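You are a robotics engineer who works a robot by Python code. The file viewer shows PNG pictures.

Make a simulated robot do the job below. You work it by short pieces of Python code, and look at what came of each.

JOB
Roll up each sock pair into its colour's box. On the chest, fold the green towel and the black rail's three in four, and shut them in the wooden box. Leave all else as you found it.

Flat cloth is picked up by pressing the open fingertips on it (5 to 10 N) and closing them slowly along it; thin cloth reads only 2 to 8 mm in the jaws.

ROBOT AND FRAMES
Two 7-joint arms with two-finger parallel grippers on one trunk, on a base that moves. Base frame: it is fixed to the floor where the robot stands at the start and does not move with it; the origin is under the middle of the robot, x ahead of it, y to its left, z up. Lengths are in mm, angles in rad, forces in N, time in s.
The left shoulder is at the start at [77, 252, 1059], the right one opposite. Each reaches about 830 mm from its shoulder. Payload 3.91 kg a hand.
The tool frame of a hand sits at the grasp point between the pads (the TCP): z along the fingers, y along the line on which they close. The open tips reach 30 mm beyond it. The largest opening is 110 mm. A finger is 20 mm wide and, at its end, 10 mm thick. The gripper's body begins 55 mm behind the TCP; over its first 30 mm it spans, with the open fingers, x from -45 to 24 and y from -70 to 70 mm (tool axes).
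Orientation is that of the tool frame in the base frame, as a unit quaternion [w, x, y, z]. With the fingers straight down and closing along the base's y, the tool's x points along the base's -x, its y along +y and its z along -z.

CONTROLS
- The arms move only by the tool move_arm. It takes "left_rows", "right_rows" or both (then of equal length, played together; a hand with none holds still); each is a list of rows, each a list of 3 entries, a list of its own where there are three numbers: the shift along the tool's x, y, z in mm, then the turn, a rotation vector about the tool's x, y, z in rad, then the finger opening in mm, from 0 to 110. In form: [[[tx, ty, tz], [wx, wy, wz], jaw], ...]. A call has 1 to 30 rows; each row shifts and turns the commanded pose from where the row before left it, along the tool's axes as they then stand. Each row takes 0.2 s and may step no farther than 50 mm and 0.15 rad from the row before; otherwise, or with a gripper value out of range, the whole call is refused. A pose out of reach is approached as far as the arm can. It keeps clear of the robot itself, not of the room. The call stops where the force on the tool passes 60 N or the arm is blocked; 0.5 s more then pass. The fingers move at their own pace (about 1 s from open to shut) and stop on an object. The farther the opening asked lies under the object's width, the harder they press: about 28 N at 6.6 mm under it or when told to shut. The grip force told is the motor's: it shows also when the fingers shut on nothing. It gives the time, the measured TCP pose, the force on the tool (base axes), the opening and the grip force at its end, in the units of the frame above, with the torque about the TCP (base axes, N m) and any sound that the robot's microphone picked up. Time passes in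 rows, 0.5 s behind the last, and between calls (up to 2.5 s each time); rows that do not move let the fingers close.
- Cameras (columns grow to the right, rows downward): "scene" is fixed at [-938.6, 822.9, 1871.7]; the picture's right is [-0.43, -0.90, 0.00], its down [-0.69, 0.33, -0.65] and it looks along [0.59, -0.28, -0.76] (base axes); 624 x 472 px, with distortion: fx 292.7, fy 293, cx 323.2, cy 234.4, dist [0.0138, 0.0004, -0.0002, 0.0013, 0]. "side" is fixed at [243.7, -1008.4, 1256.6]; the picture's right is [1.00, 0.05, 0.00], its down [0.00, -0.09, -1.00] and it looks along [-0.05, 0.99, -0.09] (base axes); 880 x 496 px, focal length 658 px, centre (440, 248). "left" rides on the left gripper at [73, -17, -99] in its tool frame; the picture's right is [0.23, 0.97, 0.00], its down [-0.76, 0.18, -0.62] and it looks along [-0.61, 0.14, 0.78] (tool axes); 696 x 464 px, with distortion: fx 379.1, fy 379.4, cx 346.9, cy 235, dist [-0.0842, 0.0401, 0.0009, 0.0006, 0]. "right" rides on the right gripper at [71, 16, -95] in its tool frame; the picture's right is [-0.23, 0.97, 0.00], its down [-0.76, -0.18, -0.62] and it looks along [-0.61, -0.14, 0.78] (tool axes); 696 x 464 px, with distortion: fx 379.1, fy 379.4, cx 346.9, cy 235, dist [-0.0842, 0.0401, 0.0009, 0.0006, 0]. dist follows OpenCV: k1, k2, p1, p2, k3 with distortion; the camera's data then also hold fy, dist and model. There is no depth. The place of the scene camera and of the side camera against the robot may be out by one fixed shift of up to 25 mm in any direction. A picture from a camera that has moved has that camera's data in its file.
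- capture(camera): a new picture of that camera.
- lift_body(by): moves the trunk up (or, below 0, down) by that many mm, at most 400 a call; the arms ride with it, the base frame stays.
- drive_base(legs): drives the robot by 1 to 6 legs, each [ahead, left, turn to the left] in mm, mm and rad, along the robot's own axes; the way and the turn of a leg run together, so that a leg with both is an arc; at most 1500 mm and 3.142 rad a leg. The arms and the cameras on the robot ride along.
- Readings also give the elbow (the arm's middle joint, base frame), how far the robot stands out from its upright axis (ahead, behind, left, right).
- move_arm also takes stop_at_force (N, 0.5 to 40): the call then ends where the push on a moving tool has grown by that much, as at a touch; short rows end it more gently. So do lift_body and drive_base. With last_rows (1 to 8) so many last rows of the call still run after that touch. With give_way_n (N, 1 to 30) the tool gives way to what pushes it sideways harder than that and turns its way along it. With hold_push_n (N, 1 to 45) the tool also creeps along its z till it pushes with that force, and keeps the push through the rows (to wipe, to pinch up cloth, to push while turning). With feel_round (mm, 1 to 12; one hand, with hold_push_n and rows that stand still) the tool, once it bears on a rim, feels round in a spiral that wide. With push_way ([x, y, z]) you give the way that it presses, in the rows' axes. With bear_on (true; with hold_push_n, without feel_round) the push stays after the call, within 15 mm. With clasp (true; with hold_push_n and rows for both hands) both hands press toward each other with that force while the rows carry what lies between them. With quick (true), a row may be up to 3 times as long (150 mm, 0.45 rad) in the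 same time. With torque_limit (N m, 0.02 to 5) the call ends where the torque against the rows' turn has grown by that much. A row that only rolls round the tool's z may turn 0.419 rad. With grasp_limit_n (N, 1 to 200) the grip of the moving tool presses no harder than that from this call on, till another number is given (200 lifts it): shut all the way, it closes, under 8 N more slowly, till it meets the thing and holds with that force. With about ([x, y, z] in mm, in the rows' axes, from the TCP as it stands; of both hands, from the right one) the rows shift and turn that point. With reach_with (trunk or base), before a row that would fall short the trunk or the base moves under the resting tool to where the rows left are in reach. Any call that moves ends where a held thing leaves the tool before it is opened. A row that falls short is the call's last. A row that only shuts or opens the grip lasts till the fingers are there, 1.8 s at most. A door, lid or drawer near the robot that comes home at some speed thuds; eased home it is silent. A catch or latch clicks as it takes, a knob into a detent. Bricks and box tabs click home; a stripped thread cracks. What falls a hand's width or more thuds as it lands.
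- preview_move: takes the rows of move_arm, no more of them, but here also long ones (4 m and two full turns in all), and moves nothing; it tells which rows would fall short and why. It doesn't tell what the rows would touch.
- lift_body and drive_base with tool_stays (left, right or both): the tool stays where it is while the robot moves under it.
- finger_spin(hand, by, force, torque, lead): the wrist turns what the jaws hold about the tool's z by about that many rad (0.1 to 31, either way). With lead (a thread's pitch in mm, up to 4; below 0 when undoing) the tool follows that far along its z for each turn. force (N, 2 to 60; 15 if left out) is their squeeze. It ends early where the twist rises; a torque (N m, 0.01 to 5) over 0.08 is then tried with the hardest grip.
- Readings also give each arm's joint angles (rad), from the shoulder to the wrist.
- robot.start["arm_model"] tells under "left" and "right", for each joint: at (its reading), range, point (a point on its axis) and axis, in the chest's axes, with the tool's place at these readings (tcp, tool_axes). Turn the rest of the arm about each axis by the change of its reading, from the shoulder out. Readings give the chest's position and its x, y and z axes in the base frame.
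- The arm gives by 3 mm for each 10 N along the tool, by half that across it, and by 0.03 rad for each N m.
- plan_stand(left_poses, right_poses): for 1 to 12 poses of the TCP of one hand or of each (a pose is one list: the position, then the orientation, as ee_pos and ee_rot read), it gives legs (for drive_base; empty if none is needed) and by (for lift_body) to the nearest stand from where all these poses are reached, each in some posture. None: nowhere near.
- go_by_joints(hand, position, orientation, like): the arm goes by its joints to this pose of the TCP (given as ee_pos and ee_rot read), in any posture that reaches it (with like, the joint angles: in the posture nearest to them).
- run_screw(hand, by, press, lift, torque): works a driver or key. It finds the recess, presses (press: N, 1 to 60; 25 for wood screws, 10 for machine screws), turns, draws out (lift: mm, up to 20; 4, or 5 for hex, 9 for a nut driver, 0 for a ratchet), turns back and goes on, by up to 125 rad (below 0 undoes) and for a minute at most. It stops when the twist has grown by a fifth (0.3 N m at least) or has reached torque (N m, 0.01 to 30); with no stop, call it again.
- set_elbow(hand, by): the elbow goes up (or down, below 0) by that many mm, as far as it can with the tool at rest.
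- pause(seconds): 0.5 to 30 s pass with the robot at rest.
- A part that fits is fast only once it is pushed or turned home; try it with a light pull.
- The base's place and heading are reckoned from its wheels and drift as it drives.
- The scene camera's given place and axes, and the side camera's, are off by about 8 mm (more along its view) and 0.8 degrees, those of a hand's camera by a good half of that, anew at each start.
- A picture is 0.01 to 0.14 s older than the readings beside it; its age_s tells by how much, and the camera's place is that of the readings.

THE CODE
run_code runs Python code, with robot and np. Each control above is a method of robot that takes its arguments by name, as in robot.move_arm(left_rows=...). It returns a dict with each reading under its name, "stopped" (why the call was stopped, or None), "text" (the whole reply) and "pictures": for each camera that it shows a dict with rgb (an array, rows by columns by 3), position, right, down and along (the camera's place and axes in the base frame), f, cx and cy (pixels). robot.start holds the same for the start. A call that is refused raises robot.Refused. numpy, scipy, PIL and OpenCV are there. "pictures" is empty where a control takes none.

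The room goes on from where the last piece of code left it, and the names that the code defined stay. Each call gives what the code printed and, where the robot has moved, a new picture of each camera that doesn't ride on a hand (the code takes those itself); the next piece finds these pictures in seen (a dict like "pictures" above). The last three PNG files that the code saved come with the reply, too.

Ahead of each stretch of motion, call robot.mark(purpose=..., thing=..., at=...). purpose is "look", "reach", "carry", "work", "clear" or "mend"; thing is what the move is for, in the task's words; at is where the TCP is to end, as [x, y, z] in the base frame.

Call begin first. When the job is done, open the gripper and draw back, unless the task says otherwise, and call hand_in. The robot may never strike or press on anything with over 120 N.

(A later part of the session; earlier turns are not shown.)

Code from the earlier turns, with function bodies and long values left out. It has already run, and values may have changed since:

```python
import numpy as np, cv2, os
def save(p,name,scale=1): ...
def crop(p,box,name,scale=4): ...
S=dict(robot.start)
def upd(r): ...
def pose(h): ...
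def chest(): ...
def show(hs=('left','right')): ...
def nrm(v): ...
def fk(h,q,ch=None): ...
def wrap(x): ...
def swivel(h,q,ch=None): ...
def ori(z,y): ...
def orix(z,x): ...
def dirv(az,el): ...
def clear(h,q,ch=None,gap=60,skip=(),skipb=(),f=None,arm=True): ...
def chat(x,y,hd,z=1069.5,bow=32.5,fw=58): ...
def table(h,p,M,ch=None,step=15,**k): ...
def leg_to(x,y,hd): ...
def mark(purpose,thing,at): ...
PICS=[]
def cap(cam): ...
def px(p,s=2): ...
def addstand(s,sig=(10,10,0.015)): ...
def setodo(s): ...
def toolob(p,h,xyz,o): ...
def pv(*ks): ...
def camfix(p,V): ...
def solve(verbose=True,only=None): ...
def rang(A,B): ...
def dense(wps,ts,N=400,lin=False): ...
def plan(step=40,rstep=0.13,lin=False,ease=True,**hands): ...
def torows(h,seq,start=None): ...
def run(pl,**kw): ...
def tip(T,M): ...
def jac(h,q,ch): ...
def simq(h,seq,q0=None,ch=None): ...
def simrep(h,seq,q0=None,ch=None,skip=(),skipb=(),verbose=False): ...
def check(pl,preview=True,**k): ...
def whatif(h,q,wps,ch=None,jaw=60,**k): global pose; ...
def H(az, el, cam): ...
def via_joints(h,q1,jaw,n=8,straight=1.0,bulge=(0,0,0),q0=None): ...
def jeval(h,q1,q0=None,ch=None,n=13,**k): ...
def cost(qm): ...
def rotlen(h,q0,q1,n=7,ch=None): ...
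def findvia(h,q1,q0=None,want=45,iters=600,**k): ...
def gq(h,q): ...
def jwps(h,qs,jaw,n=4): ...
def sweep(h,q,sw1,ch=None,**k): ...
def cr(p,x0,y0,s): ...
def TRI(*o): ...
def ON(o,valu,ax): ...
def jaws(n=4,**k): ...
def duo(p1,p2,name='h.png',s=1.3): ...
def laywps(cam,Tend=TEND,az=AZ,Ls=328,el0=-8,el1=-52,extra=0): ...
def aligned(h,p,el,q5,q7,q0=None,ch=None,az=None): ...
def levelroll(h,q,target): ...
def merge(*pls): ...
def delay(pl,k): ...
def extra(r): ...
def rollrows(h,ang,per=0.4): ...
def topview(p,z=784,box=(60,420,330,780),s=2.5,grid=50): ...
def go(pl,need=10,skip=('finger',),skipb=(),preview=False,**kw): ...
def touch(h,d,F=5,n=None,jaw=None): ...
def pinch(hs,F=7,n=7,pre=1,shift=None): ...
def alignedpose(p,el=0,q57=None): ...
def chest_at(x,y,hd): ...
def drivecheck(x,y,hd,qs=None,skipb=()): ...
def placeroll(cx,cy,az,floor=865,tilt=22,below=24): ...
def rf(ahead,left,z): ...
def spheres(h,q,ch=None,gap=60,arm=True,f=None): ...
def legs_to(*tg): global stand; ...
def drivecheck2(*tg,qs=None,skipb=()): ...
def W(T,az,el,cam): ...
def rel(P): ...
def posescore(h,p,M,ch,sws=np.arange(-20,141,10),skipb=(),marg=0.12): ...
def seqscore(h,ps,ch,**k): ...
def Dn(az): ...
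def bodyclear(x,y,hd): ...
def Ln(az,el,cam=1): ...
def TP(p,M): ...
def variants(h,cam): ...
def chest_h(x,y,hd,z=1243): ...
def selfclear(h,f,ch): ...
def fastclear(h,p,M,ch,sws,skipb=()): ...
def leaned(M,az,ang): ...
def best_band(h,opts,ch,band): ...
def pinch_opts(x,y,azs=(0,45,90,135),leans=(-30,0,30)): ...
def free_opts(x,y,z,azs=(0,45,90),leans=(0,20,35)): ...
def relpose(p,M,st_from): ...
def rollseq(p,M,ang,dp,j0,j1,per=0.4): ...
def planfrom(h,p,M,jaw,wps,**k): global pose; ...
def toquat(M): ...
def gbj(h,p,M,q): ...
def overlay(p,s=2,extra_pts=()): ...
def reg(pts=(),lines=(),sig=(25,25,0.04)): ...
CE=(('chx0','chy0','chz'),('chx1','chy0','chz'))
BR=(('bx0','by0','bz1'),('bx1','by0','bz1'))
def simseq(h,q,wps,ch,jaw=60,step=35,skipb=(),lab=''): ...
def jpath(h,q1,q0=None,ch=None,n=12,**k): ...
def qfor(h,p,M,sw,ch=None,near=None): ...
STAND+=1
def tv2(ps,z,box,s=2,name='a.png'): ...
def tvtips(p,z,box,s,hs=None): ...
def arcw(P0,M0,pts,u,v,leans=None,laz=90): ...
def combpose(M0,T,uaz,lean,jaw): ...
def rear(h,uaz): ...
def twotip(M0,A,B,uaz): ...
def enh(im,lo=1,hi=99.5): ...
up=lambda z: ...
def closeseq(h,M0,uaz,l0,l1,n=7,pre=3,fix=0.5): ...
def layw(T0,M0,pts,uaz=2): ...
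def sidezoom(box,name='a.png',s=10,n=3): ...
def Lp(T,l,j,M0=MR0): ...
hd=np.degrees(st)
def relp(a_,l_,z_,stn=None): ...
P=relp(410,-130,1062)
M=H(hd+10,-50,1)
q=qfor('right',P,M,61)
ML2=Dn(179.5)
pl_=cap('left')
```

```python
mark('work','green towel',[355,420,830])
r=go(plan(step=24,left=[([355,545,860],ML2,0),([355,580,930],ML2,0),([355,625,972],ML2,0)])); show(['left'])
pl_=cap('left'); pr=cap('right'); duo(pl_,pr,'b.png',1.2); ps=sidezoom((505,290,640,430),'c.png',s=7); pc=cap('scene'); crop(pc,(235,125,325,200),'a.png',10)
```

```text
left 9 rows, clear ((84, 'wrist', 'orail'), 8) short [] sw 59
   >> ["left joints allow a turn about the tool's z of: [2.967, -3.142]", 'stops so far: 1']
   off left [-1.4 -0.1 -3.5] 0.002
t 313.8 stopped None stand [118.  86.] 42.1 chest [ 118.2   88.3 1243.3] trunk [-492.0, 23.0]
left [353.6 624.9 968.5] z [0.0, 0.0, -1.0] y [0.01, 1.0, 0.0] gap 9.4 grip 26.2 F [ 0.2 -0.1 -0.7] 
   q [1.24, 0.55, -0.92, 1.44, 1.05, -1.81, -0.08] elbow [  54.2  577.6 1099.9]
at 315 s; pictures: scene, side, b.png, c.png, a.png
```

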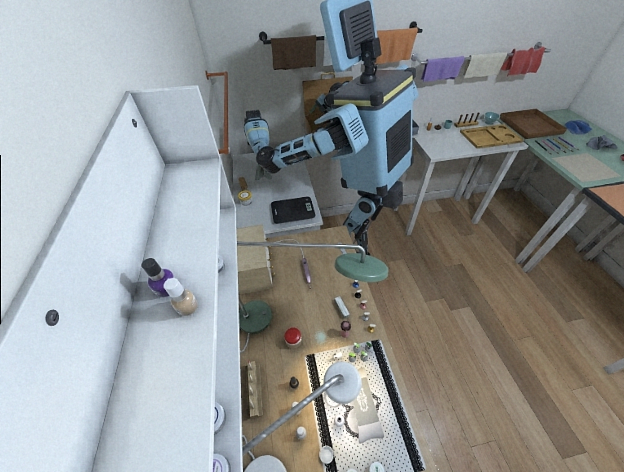

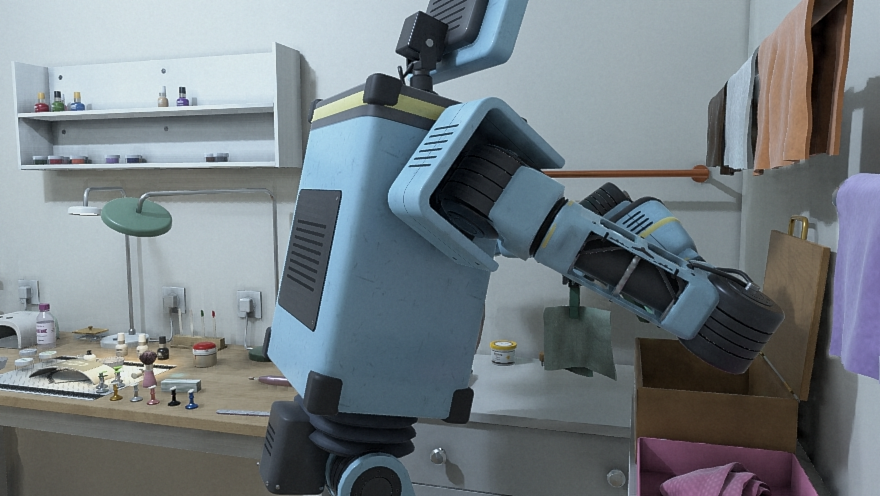

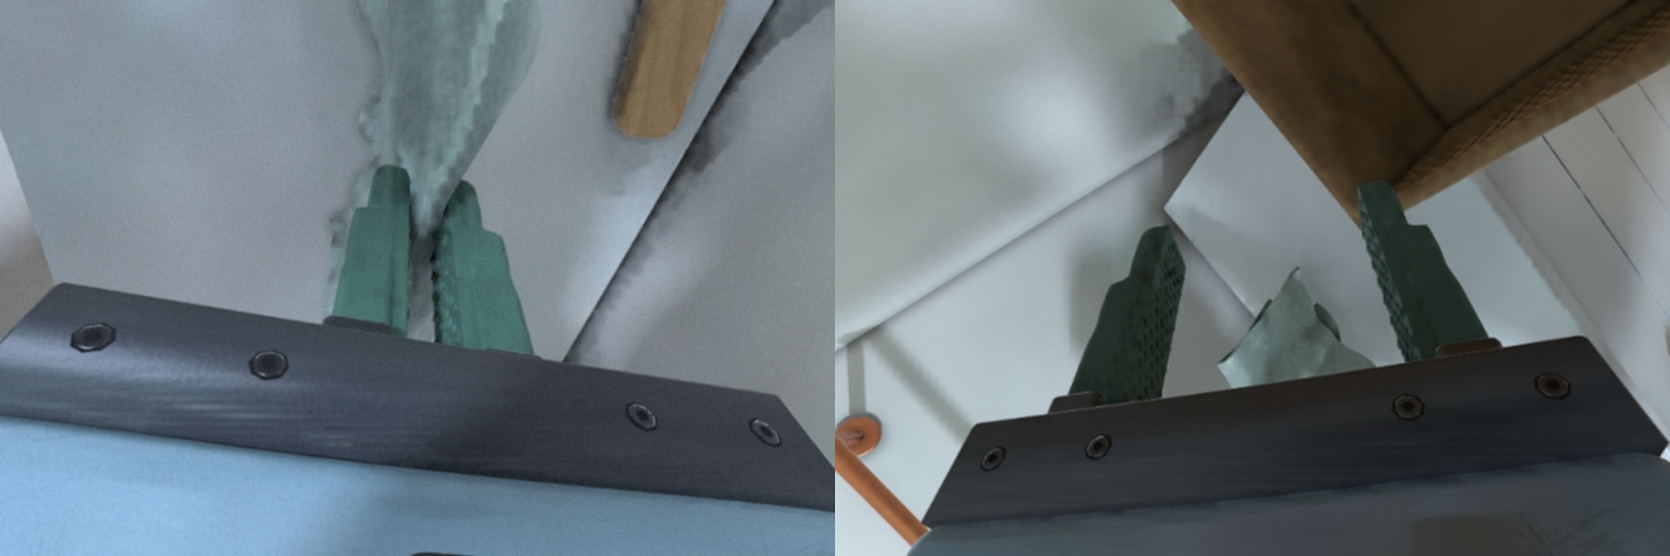

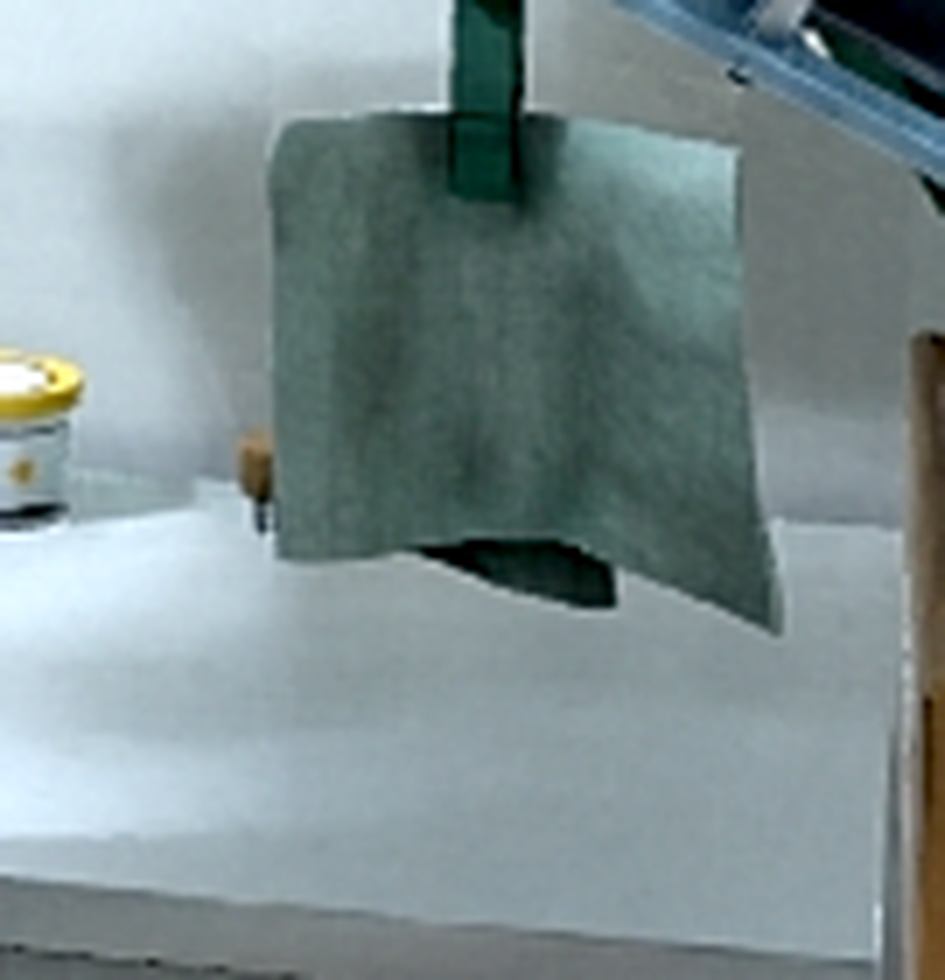

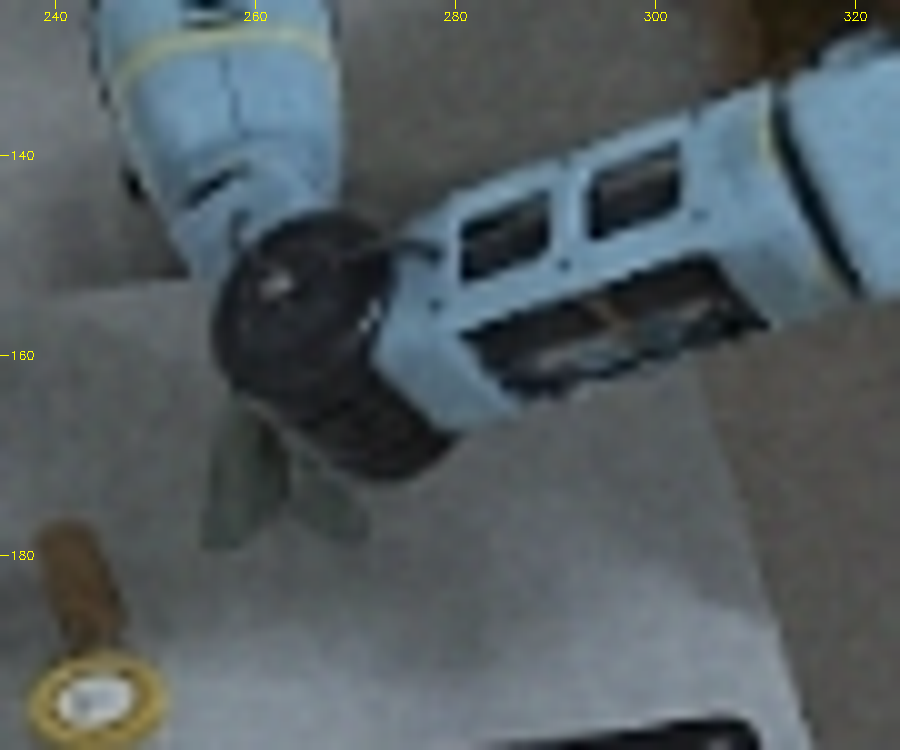

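```python
q=np.array(S['left_joint angles']); q1=sweep('left',q,80); dz=fk('left',q1)['E'][2]-fk('left',q)['E'][2]
def layY(x,pts,M0=ML2,uaz=89.5): 
    return [(tip([x,y,z],leaned(M0,uaz,l)),leaned(M0,uaz,l),0) for y,z,l in pts]
wps=layY(355,[(640,922,16),(600,890,28),(530,845,34),(465,810,36),(432,799,36)])
simseq('left',q1,wps,chest(),jaw=0,step=26)
r=extra(upd(robot.set_elbow(hand='left',by=float(dz))))
r=go(plan(step=26,left=wps)); show(['left'])
pl_=cap('left'); save(pl_,'b.png',1.5); ps=sidezoom((505,330,640,430),'c.png',s=7); pc=cap('scene'); crop(pc,(235,125,325,200),'a.png',10)
```

```text
sweep 59 -> 80 ((80, 'fore', 'orail'), 80) [1.5, 0.65, -1.36, 1.44, 1.34, -1.57, 0.01] dz 64
     left 13 clear ((59, 'body', 'chest'), 11) self 63 short [] jm 0.18 minq4 1.46 sw [81, 85, 77] [1.2, 0.2, -1.8, 1.7, 0.6, -1.8, 0.8]
   >> ['stops so far: 1']
left 13 rows, clear ((59, 'body', 'chest'), 11) short [] sw 78
   >> ["left joints allow a turn about the tool's z of: [4.189, -3.142]", 'stops so far: 1']
t 320.0 stopped None stand [118.  86.] 42.1 chest [ 118.3   88.5 1243.3] trunk [-492.0, 23.0]
left [356.  414.2 824.1] z [0.01, 0.58, -0.81] y [0.01, 0.81, 0.58] gap 9.0 grip 24.7 F [0.2 0.3 0.1] 
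   q [1.24, 0.22, -1.76, 1.69, 0.57, -1.82, 0.83] elbow [ 139.5  508.3 1060.9]
at 320 s; pictures: scene, side, b.png, c.png, a.png
```

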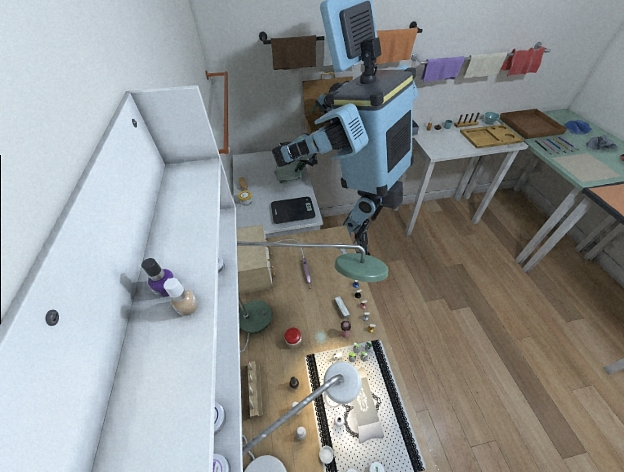

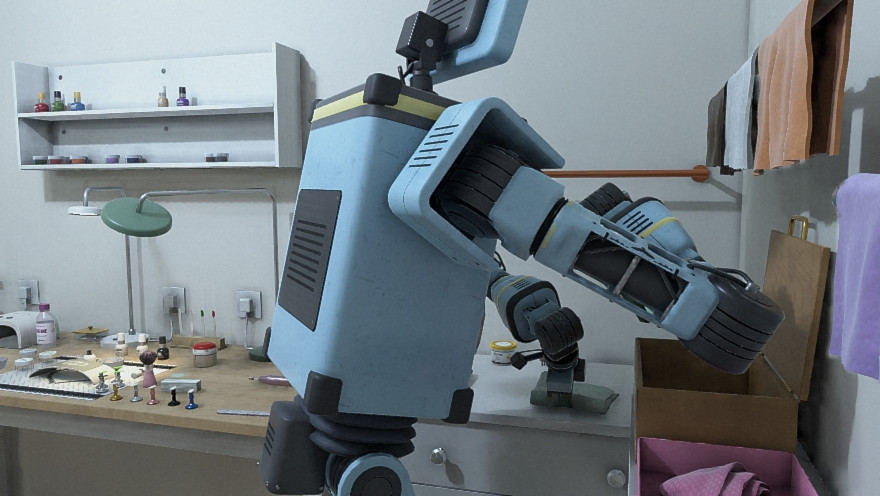

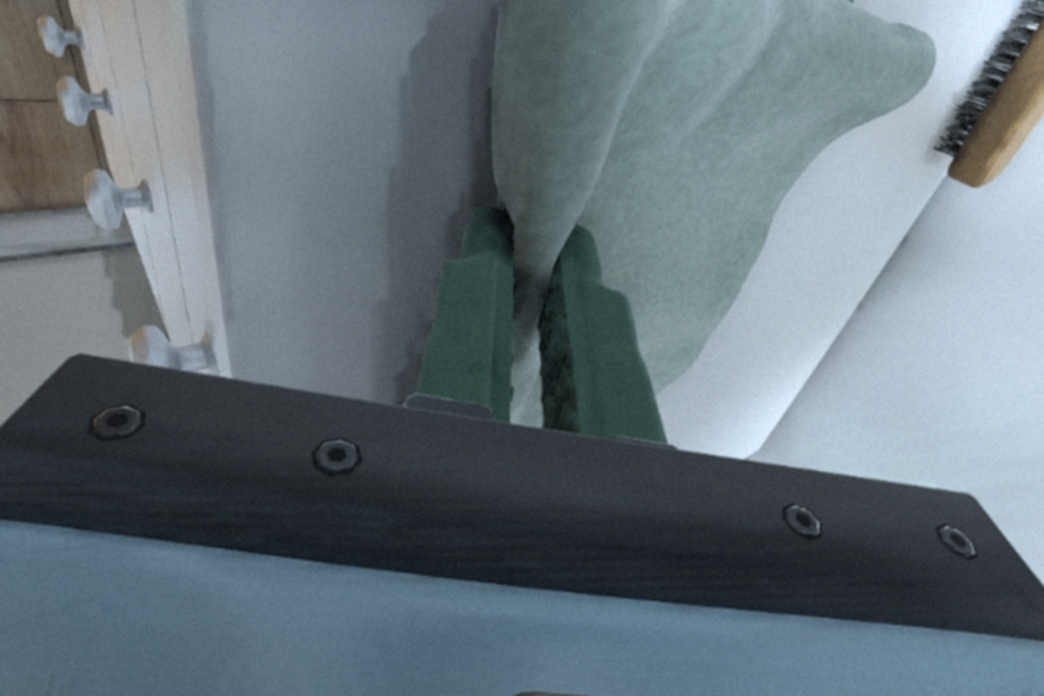

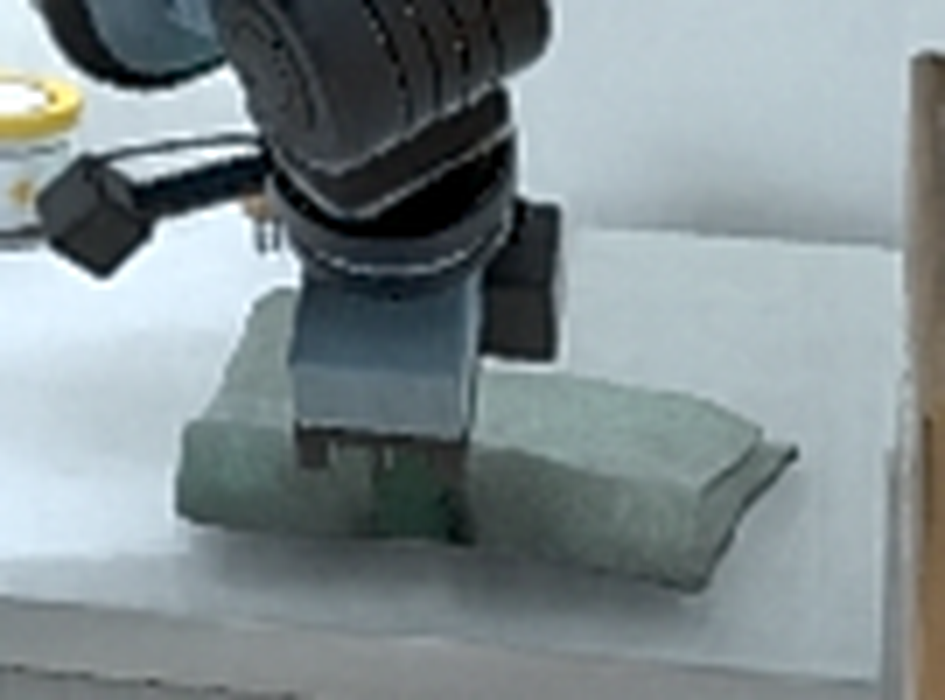

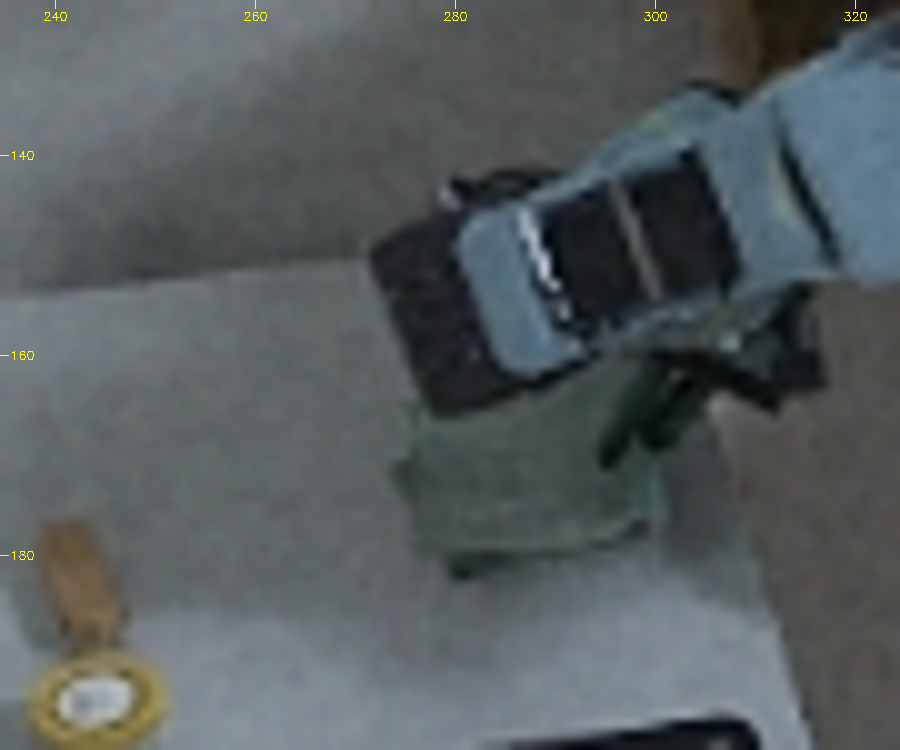

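```python
mark('clear','green towel',[355,410,890])
pL,MLc=pose('left'); zt=MLc[:,2]
seq=[(pL+up(1),MLc,22),(pL-zt*8+up(4),MLc,34),(pL-zt*24+up(6),MLc,42),(pL-zt*42+up(9),leaned(ML2,89.5,31),50),(np.array([355,395,884.]),leaned(ML2,89.5,24),60),(np.array([355,408,892.]),leaned(ML2,89.5,18),66)]
r=go({'left':seq}); show(['left'])
pl_=cap('left'); save(pl_,'b.png',1.5); ps=sidezoom((505,330,640,430),'c.png',s=7); save(tvtips(pl_,800,(250,490,350,610),3),'a.png')
```

```text
left 6 rows, clear ((63, 'body', 'chest'), 0) short [] sw 73
   >> ["left joints allow a turn about the tool's z of: [4.014, -2.443]", 'stops so far: 1']
t 322.0 stopped None stand [118.  86.] 42.1 chest [ 118.5   88.2 1243.3] trunk [-492.0, 23.0]
left [355.1 408.1 892.9] z [0.0, 0.31, -0.95] y [0.0, 0.95, 0.31] gap 65.9 grip 0.0 F [ 0.3 -0.  -0.1] 
   q [1.39, 0.35, -1.64, 1.87, 0.93, -1.72, 0.79] elbow [ 123.9  550.8 1110. ]
at 322 s; pictures: scene, side, b.png, c.png, a.png
```

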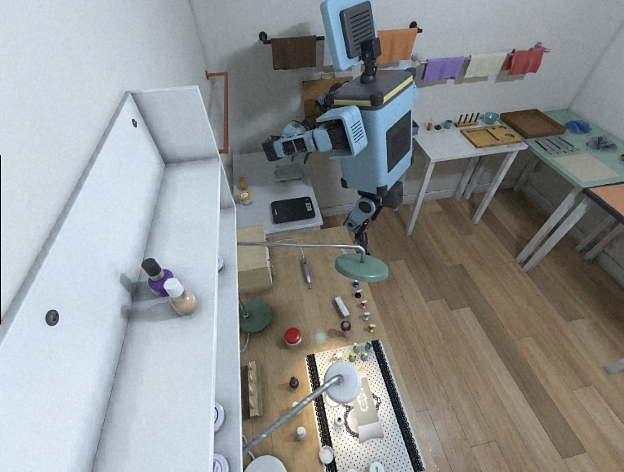

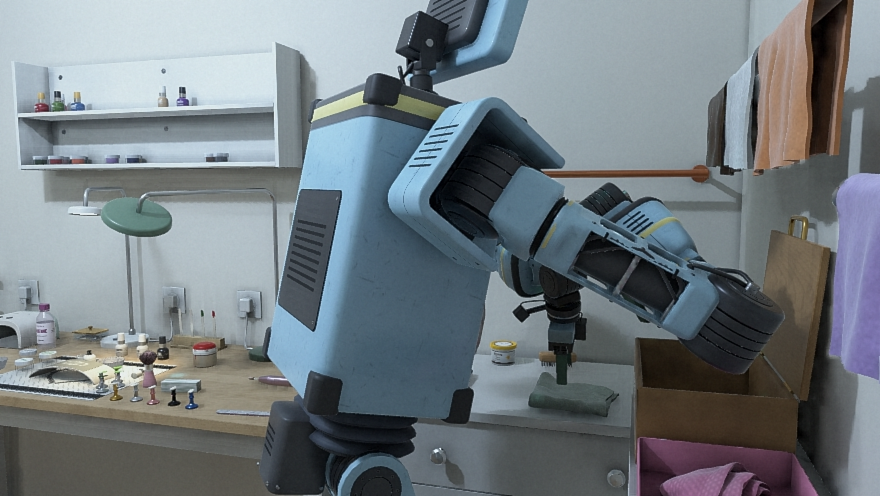

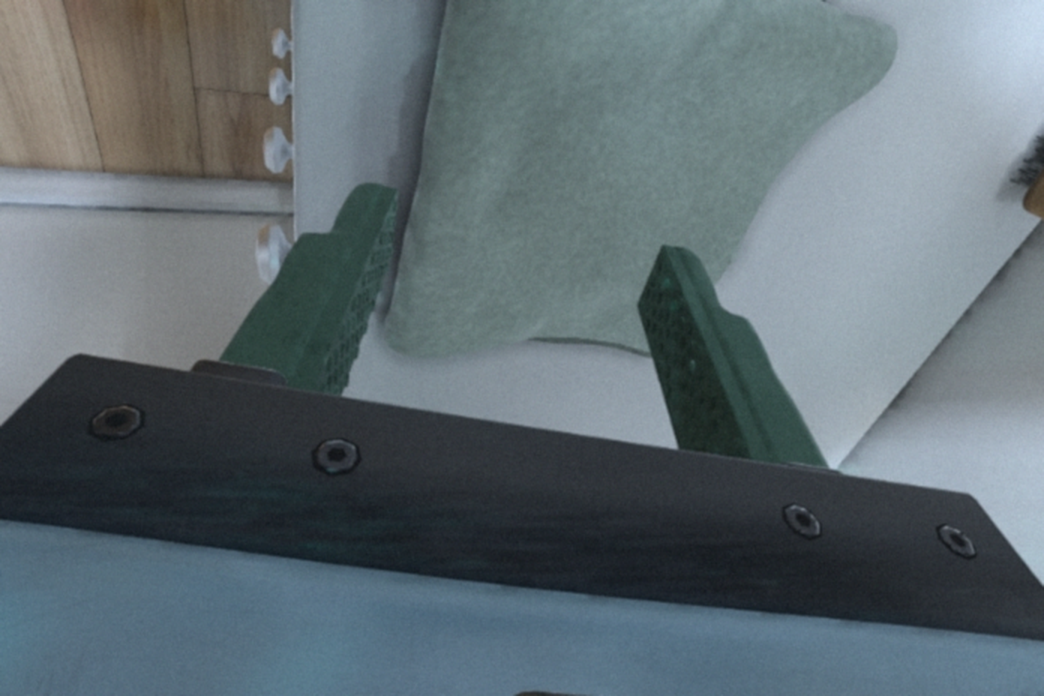

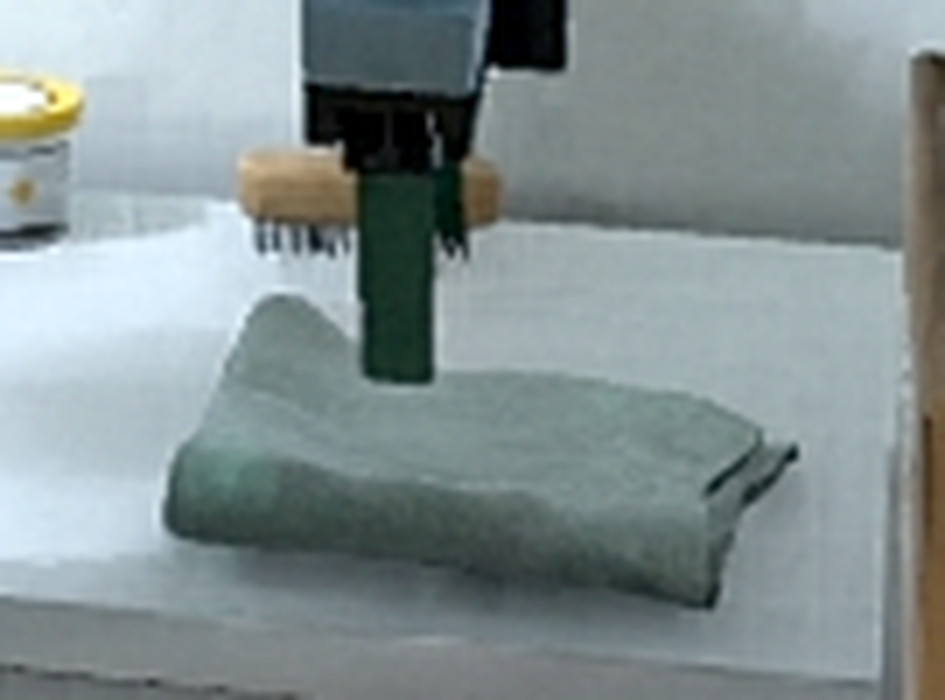

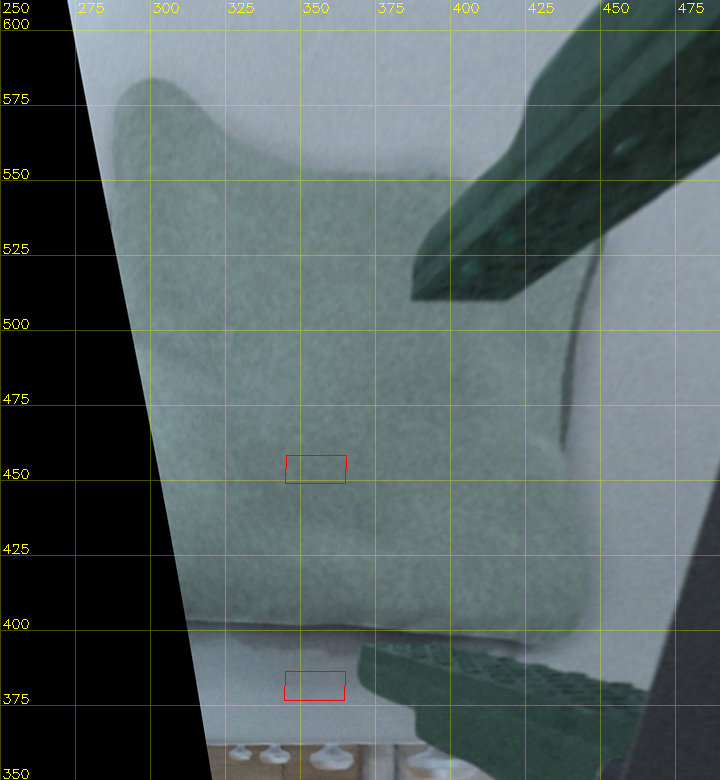

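```python
mark('reach','green towel',[360,415,820])
A_=np.array([360,387,784.5]); B_=np.array([360.5,448,797]); w_=twotip(ML2,A_,B_,89.5); l0=np.degrees(np.arctan2(12.5,61))
r=go(plan(step=20,left=[(w_[0]+up(30),w_[1],w_[2]),(w_[0]+up(2.5),w_[1],w_[2])])); print(S['left_wrist_force'])
r=go({'left':closeseq('left',ML2,89.5,l0,3,pre=3)},hold_push_n=7); show(['left'])
pl_=cap('left'); save(pl_,'b.png',1.5); ps=sidezoom((505,330,640,430),'c.png',s=7)
```

```text
left 5 rows, clear ((76, 'body', 'shelf'), 4) short [] sw 79
   >> ["left joints allow a turn about the tool's z of: [4.014, -3.316]", 'stops so far: 1']
[0.1, 0.5, 0.9]
left 10 rows, clear ((76, 'body', 'shelf'), 0) short [] sw 78
   >> ["left joints allow a turn about the tool's z of: [3.665, -3.316]", 'stops so far: 1']
   off left [ 0.4  1.7 -5.3] 0.013
t 325.9 stopped None stand [118.  86.] 42.1 chest [ 118.2   88.1 1243.3] trunk [-492.0, 23.0]
left [360.1 417.1 823.4] z [0.0, 0.06, -1.0] y [0.01, 1.0, 0.06] gap 12.1 grip 26.0 F [0.8 2.  8.1] 
   q [1.25, 0.41, -1.58, 1.68, 1.0, -1.45, 0.58] elbow [  94.6  548.6 1076. ]
at 326 s; pictures: scene, side, b.png, c.png
```

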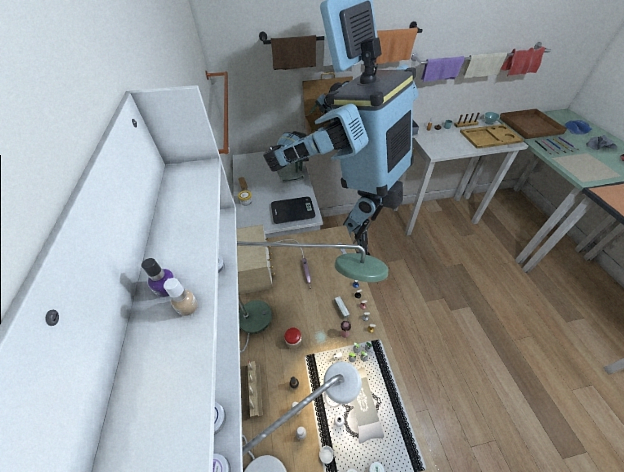

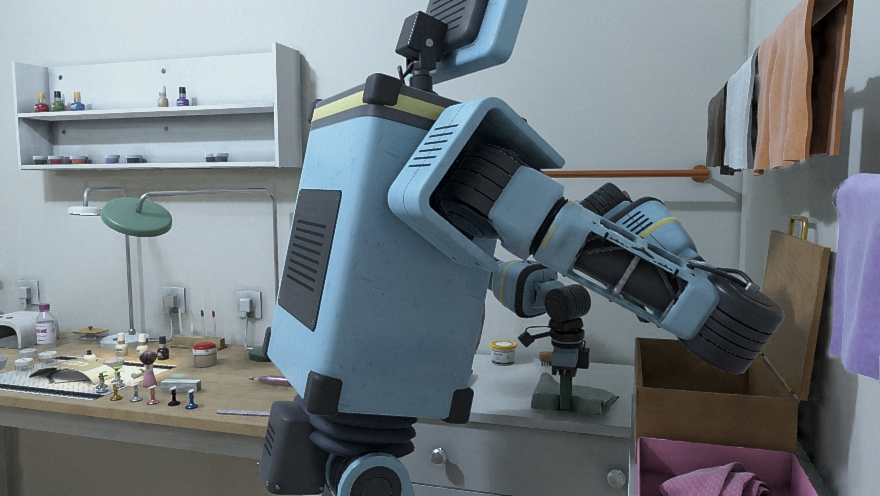

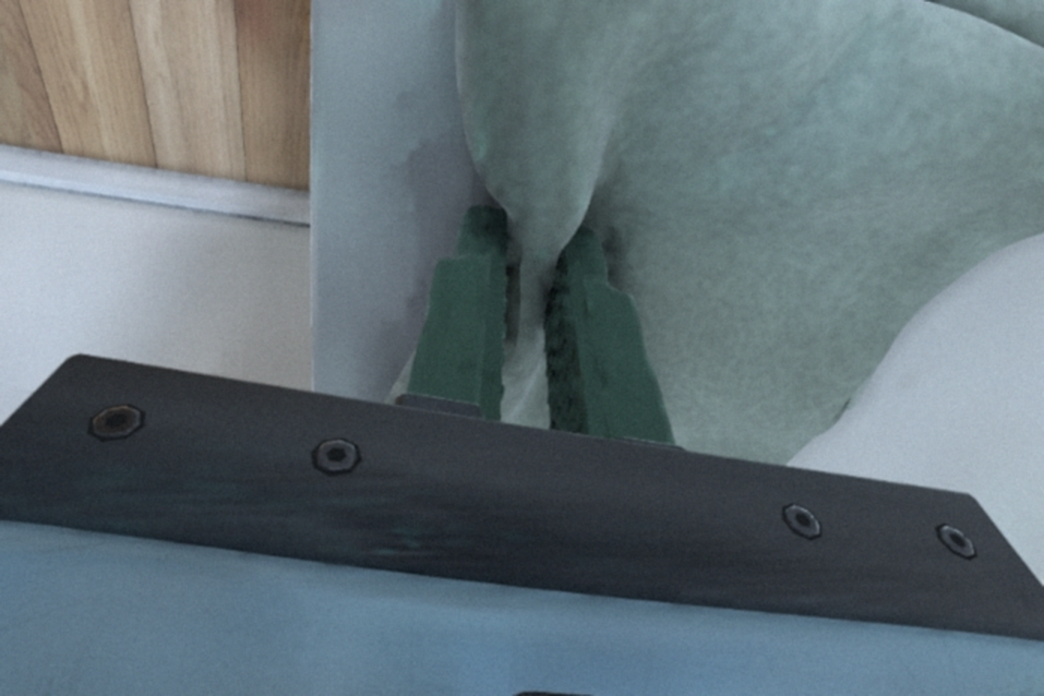

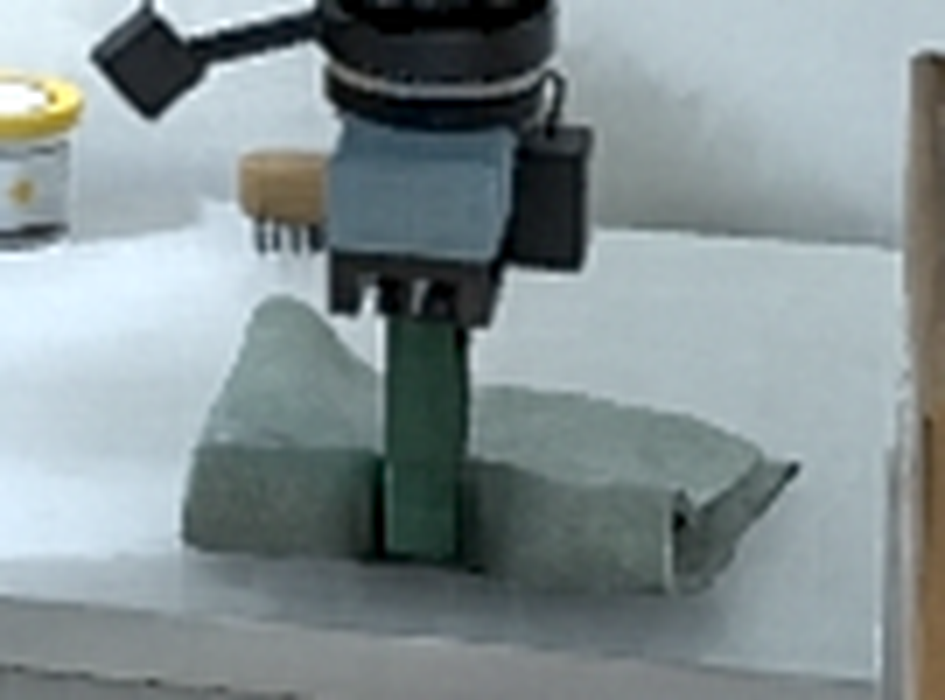

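```python
def boxway(x,pts,uaz=90,M0=None):
    M0=Dn(uaz+90) if M0 is None else M0
    return [(tip([x,y,z],leaned(M0,uaz,l)),leaned(M0,uaz,l),0) for y,z,l in pts]
qLc=np.array(S['left_joint angles']); qRc=np.array(S['right_joint angles'])
for B in((130,60,2),(130,70,8),(150,70,4),(130,40,0)):
    print(B,bodyclear(*B)); chB=chest_at(*B)
    w0=boxway(578,[(425,975,28)])[0]; p0,M0=relpose(w0[0],w0[1],B); print('   at A',p0)
    q=simseq('left',qLc,[([358,445,880],leaned(ML2,90,8),0),([340,520,965],leaned(Dn(195),105,16),0),(p0,M0,0)],chest(),jaw=0,lab='lift')
    drivecheck2(B,qs={'left':q})
    q=simseq('left',q,boxway(580,[(350,1003,34),(290,1000,36),(225,950,34),(185,905,30),(172,892,28)]),chB,jaw=0,step=26,lab='box')
    fL=fk('left',q,chB); fR=fk('right',qRc,chB)
    print('   R tcp',fR['p'],'L-R',round(min(np.linalg.norm(a_[1]-b_[1])-a_[2]-b_[2] for a_ in spheres('left',q,chB) for b_ in spheres('right',qRc,chB))))
```

```text
(130, 60, 2) (51, 'leg', 'ntab')
   at A [ 234.6  643.3 1001.5]
    lift left 11 clear ((65, 'upper', 'orail'), 10) self 89 short [] jm 0.08 minq4 1.72 sw [78, 82, 86] [1.6, 0.8, -1.5, 1.8, 1.1, -1.9, 0.9]
{'left': ((43, 'wrist', 'btow'), 0, 15), 'right': ((43, 'finger', 'wbR'), 0, 11)}
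    box left 13 clear ((14, 'cam', 'wbF'), 12) self 58 short [] jm 0.0 minq4 1.42 sw [85, 95, 91] [1.6, 0.1, -1.7, 1.4, 1.2, -1.8, 1.3]
   R tcp [ 544.2  -56.3 1061. ] L-R 53
(130, 70, 8) (55, 'leg', 'ntab')
   at A [ 297.8  619.8 1001.5]
    lift left 10 clear ((75, 'upper', 'orail'), 9) self 88 short [] jm 0.09 minq4 1.7 sw [78, 81, 85] [1.6, 0.7, -1.5, 1.7, 1.1, -1.9, 0.8]
{'left': ((43, 'wrist', 'btow'), 0, 15), 'right': ((43, 'finger', 'wbR'), 0, 13)}
    box left 13 clear ((14, 'cam', 'wbF'), 12) self 38 short [] jm 0.0 minq4 1.26 sw [85, 93, 89] [1.6, -0.0, -1.7, 1.3, 1.2, -1.8, 1.2]
   R tcp [ 554.1   -2.3 1061. ] L-R -1
(150, 70, 4) (60, 'leg', 'ntab')
   at A [ 244.4  618.7 1001.5]
    lift left 11 clear ((68, 'upper', 'orail'), 10) self 88 short [] jm 0.06 minq4 1.72 sw [78, 81, 85] [1.6, 0.8, -1.5, 1.9, 1.1, -1.9, 0.9]
{'left': ((43, 'wrist', 'btow'), 0, 15), 'right': ((43, 'finger', 'wbR'), 0, 12)}
    box left 13 clear ((14, 'cam', 'wbF'), 12) self 51 short [] jm 0.0 minq4 1.44 sw [85, 96, 91] [1.6, 0.1, -1.8, 1.4, 1.3, -1.8, 1.3]
   R tcp [ 568.1  -31.7 1061. ] L-R 27
(130, 40, 0) (64, 'leg', 'ntab')
   at A [ 201.7  661.9 1001.5]
    lift left 12 clear ((62, 'upper', 'orail'), 11) self 89 short [] jm 0.1 minq4 1.72 sw [78, 83, 87] [1.5, 0.9, -1.5, 1.8, 1.1, -1.9, 0.9]
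{'left': ((43, 'wrist', 'btow'), 0, 15), 'right': ((43, 'finger', 'wbR'), 0, 10)}
    box left 13 clear ((14, 'cam', 'wbF'), 12) self 70 short [] jm 0.0 minq4 1.5 sw [86, 95, 91] [1.6, 0.2, -1.7, 1.5, 1.2, -1.8, 1.3]
   R tcp [ 539.9  -90.7 1061. ] L-R 82
at 326 s; pictures: none, as the robot has not moved
```

```python
B=(130,58,2)
w0=boxway(578,[(425,972,24)])[0]; p0,M0=relpose(w0[0],w0[1],B)
mark('carry','green towel',[580,160,918])
r=go(plan(step=30,left=[([358,445,880],leaned(ML2,90,8),0),([325,535,965],leaned(Dn(197),107,15),0),(p0,M0,0)])); show(['left'])
ps=sidezoom((440,260,640,430),'c.png',s=5)
assert S['left_finger_gap']>6 and drivecheck2(B)>25
r=extra(upd(robot.drive_base(legs=legs_to(B)))); STAND+=1; addstand(STAND); show()
pr=cap('right'); pl_=cap('left'); save(overlay(pl_,1.7),'a.png'); save(overlay(pr,1.7),'b.png')
```

```text
left 13 rows, clear ((65, 'upper', 'orail'), 12) short [] sw 85
   >> ["left joints allow a turn about the tool's z of: [3.84, -2.269]", 'stops so far: 1']
   off left [ 0.5  2.5 -4.7] 0.009
t 328.9 stopped None stand [118.  86.] 42.1 chest [ 118.1   88.2 1243.6] trunk [-492.0, 23.0]
left [232.6 648.7 994.7] z [-0.26, 0.31, -0.92] y [-0.59, 0.7, 0.4] gap 10.9 grip 23.3 F [ 0.4 -0.1 -0.4] 
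   q [1.52, 0.87, -1.43, 1.8, 1.12, -1.87, 0.84] elbow [ -25.6  616.4 1180.9]
{'left': ((43, 'wrist', 'btow'), 0, 15), 'right': ((43, 'finger', 'wbR'), 0, 11)}
   >> ['stops so far: 1']
t 332.6 stopped None stand [129.  58.] 1.5 chest [ 130.3   59.2 1243.8] trunk [-492.0, 22.0]
left [583.7 407.7 994.4] z [0.01, 0.4, -0.92] y [0.02, 0.92, 0.4] gap 10.5 grip 22.4 F [ 0.3 -0.3 -0.4] 
   q [1.52, 0.87, -1.43, 1.8, 1.12, -1.87, 0.84] elbow [ 367.5  552.  1181.1]
right [ 541.8  -63.8 1061.9] z [0.63, 0.12, -0.76] y [-0.75, -0.15, -0.64] gap 63.6 grip 0.1 F [-0.  -0.7  0.7] 
   q [1.14, 0.65, -1.01, 2.4, 0.59, -1.79, -0.44] elbow [ 392.7 -367.4 1082. ]
at 333 s; pictures: scene, side, c.png, a.png, b.png
```

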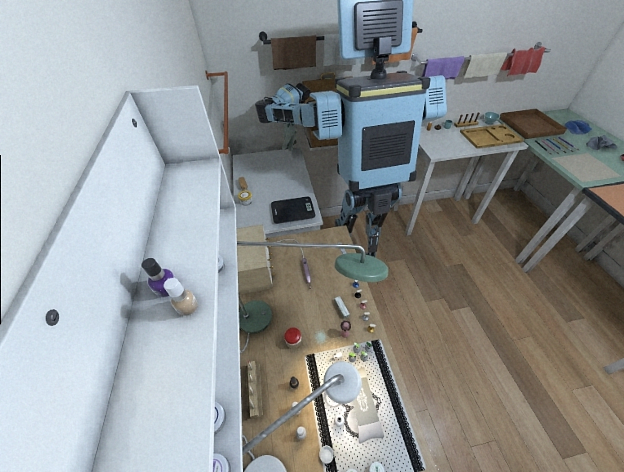

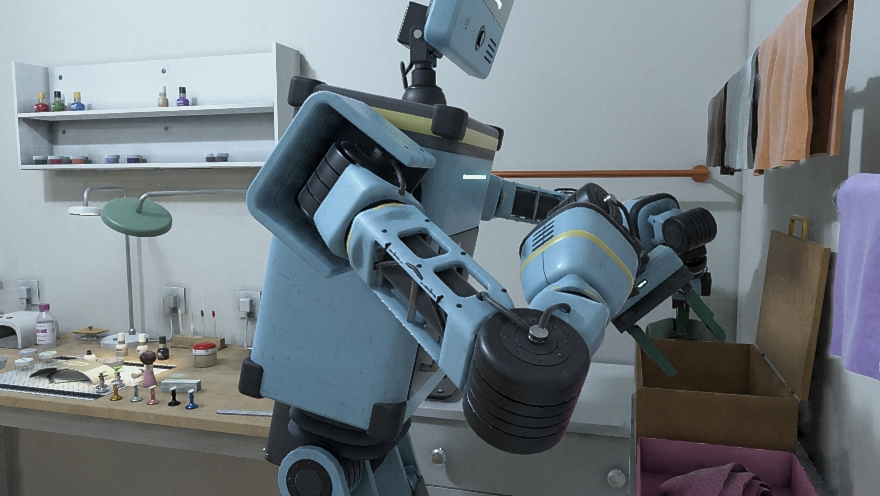

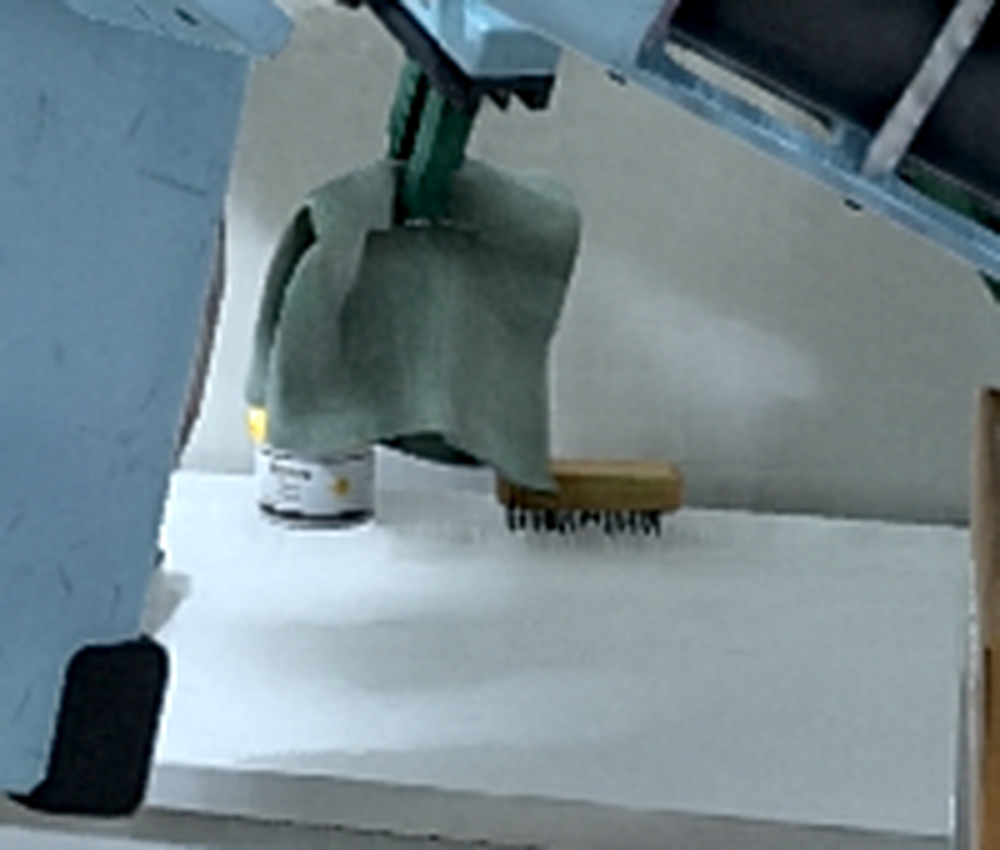

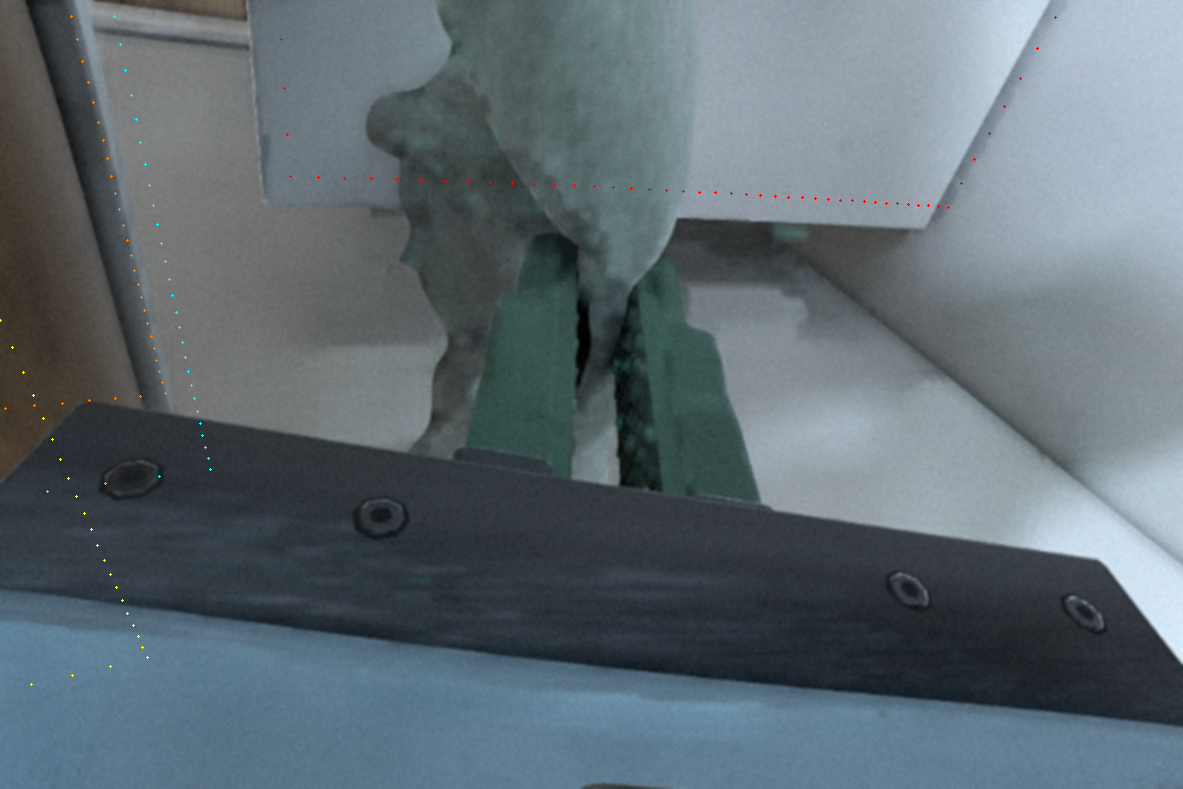

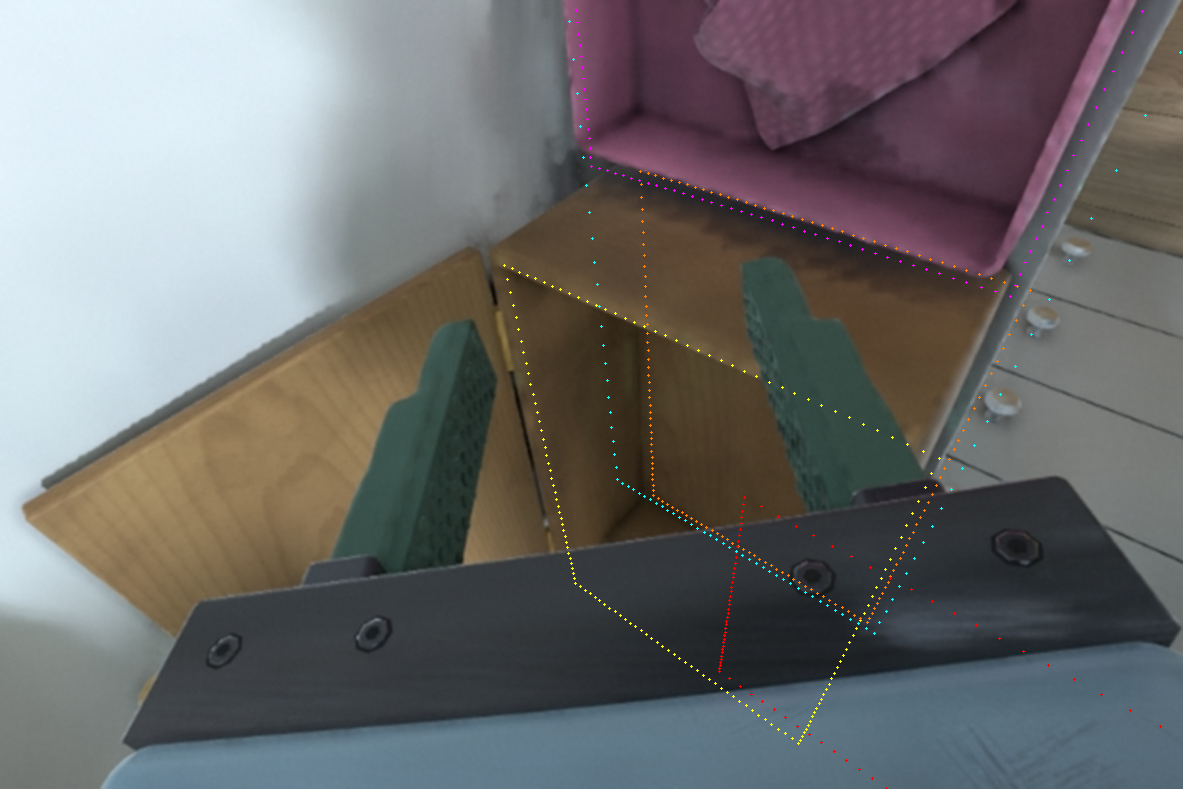

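```python
fl=px(pl_,1.7); fr=px(pr,1.7)
PB=(('px1','py0','pz1'),('px1','py1','pz1')); PL_=(('px0','py1','pz1'),('px1','py1','pz1')); PF=(('px0','py0','pz1'),('px0','py1','pz1'))
reg(pts=[(('chx1','chy0','chz'),fl(267,204)),(('chx1','chy1','chz'),fl(925,228)),(('bx1','by0','bz1'),fr(493,250))],
    lines=[(*CE,fl(247,0)),(*BR,fr(740,357)),(*PB,fr(565,10)),(*PL_,fr(800,218)),(*PF,fr(1133,5))])
save(overlay(pr,1.7),'b.png')
p246=[p for p in PICS if p['cam']=='right' and abs(p['S']['time']-246)<0.6][0]; f2=px(p246)
print('inner corner floor',TRI(f2(100,462),fr(640,497)))
print('front wall inner/outer top',ON(f2(548,5),970,2),ON(f2(598,5),970,2),ON(f2(422,670),970,2),ON(f2(445,670),970,2))
print('floor corner at z',[np.round(ON(f2(100,462),z,2)) for z in(865,872,880)],[np.round(ON(fr(640,497),z,2)) for z in(865,872,880)])
print('right wall outer/inner',ON(fr(493,250),970,2),ON(fr(508,270),970,2))
save(enh(pr['rgb'][120:340,250:560]),'a.png',4)
```

```text
res px [ 2.2 -1.5  1.1  1.7 -0.1 -3.1  4.9 -1.4  2.6 -2.6 -1.1] stand [129.  58.] 1.5 -> [123.  57.] 2.6
inner corner floor (array([675.4, 312. , 875.1]), array([4.4, 4.4]))
front wall inner/outer top [496.6  33.1 970. ] [486.9  29.6 970. ] [489.9 271.7 970. ] [481.3 268.  970. ]
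floor corner at z [array([677., 321., 865.]), array([672., 313., 872.]), array([666., 304., 880.])] [array([689., 335., 865.]), array([683., 322., 872.]), array([677., 307., 880.])]
right wall outer/inner [687.2  10.3 970. ] [679.2  18.5 970. ]
at 333 s; pictures: b.png, a.png
```

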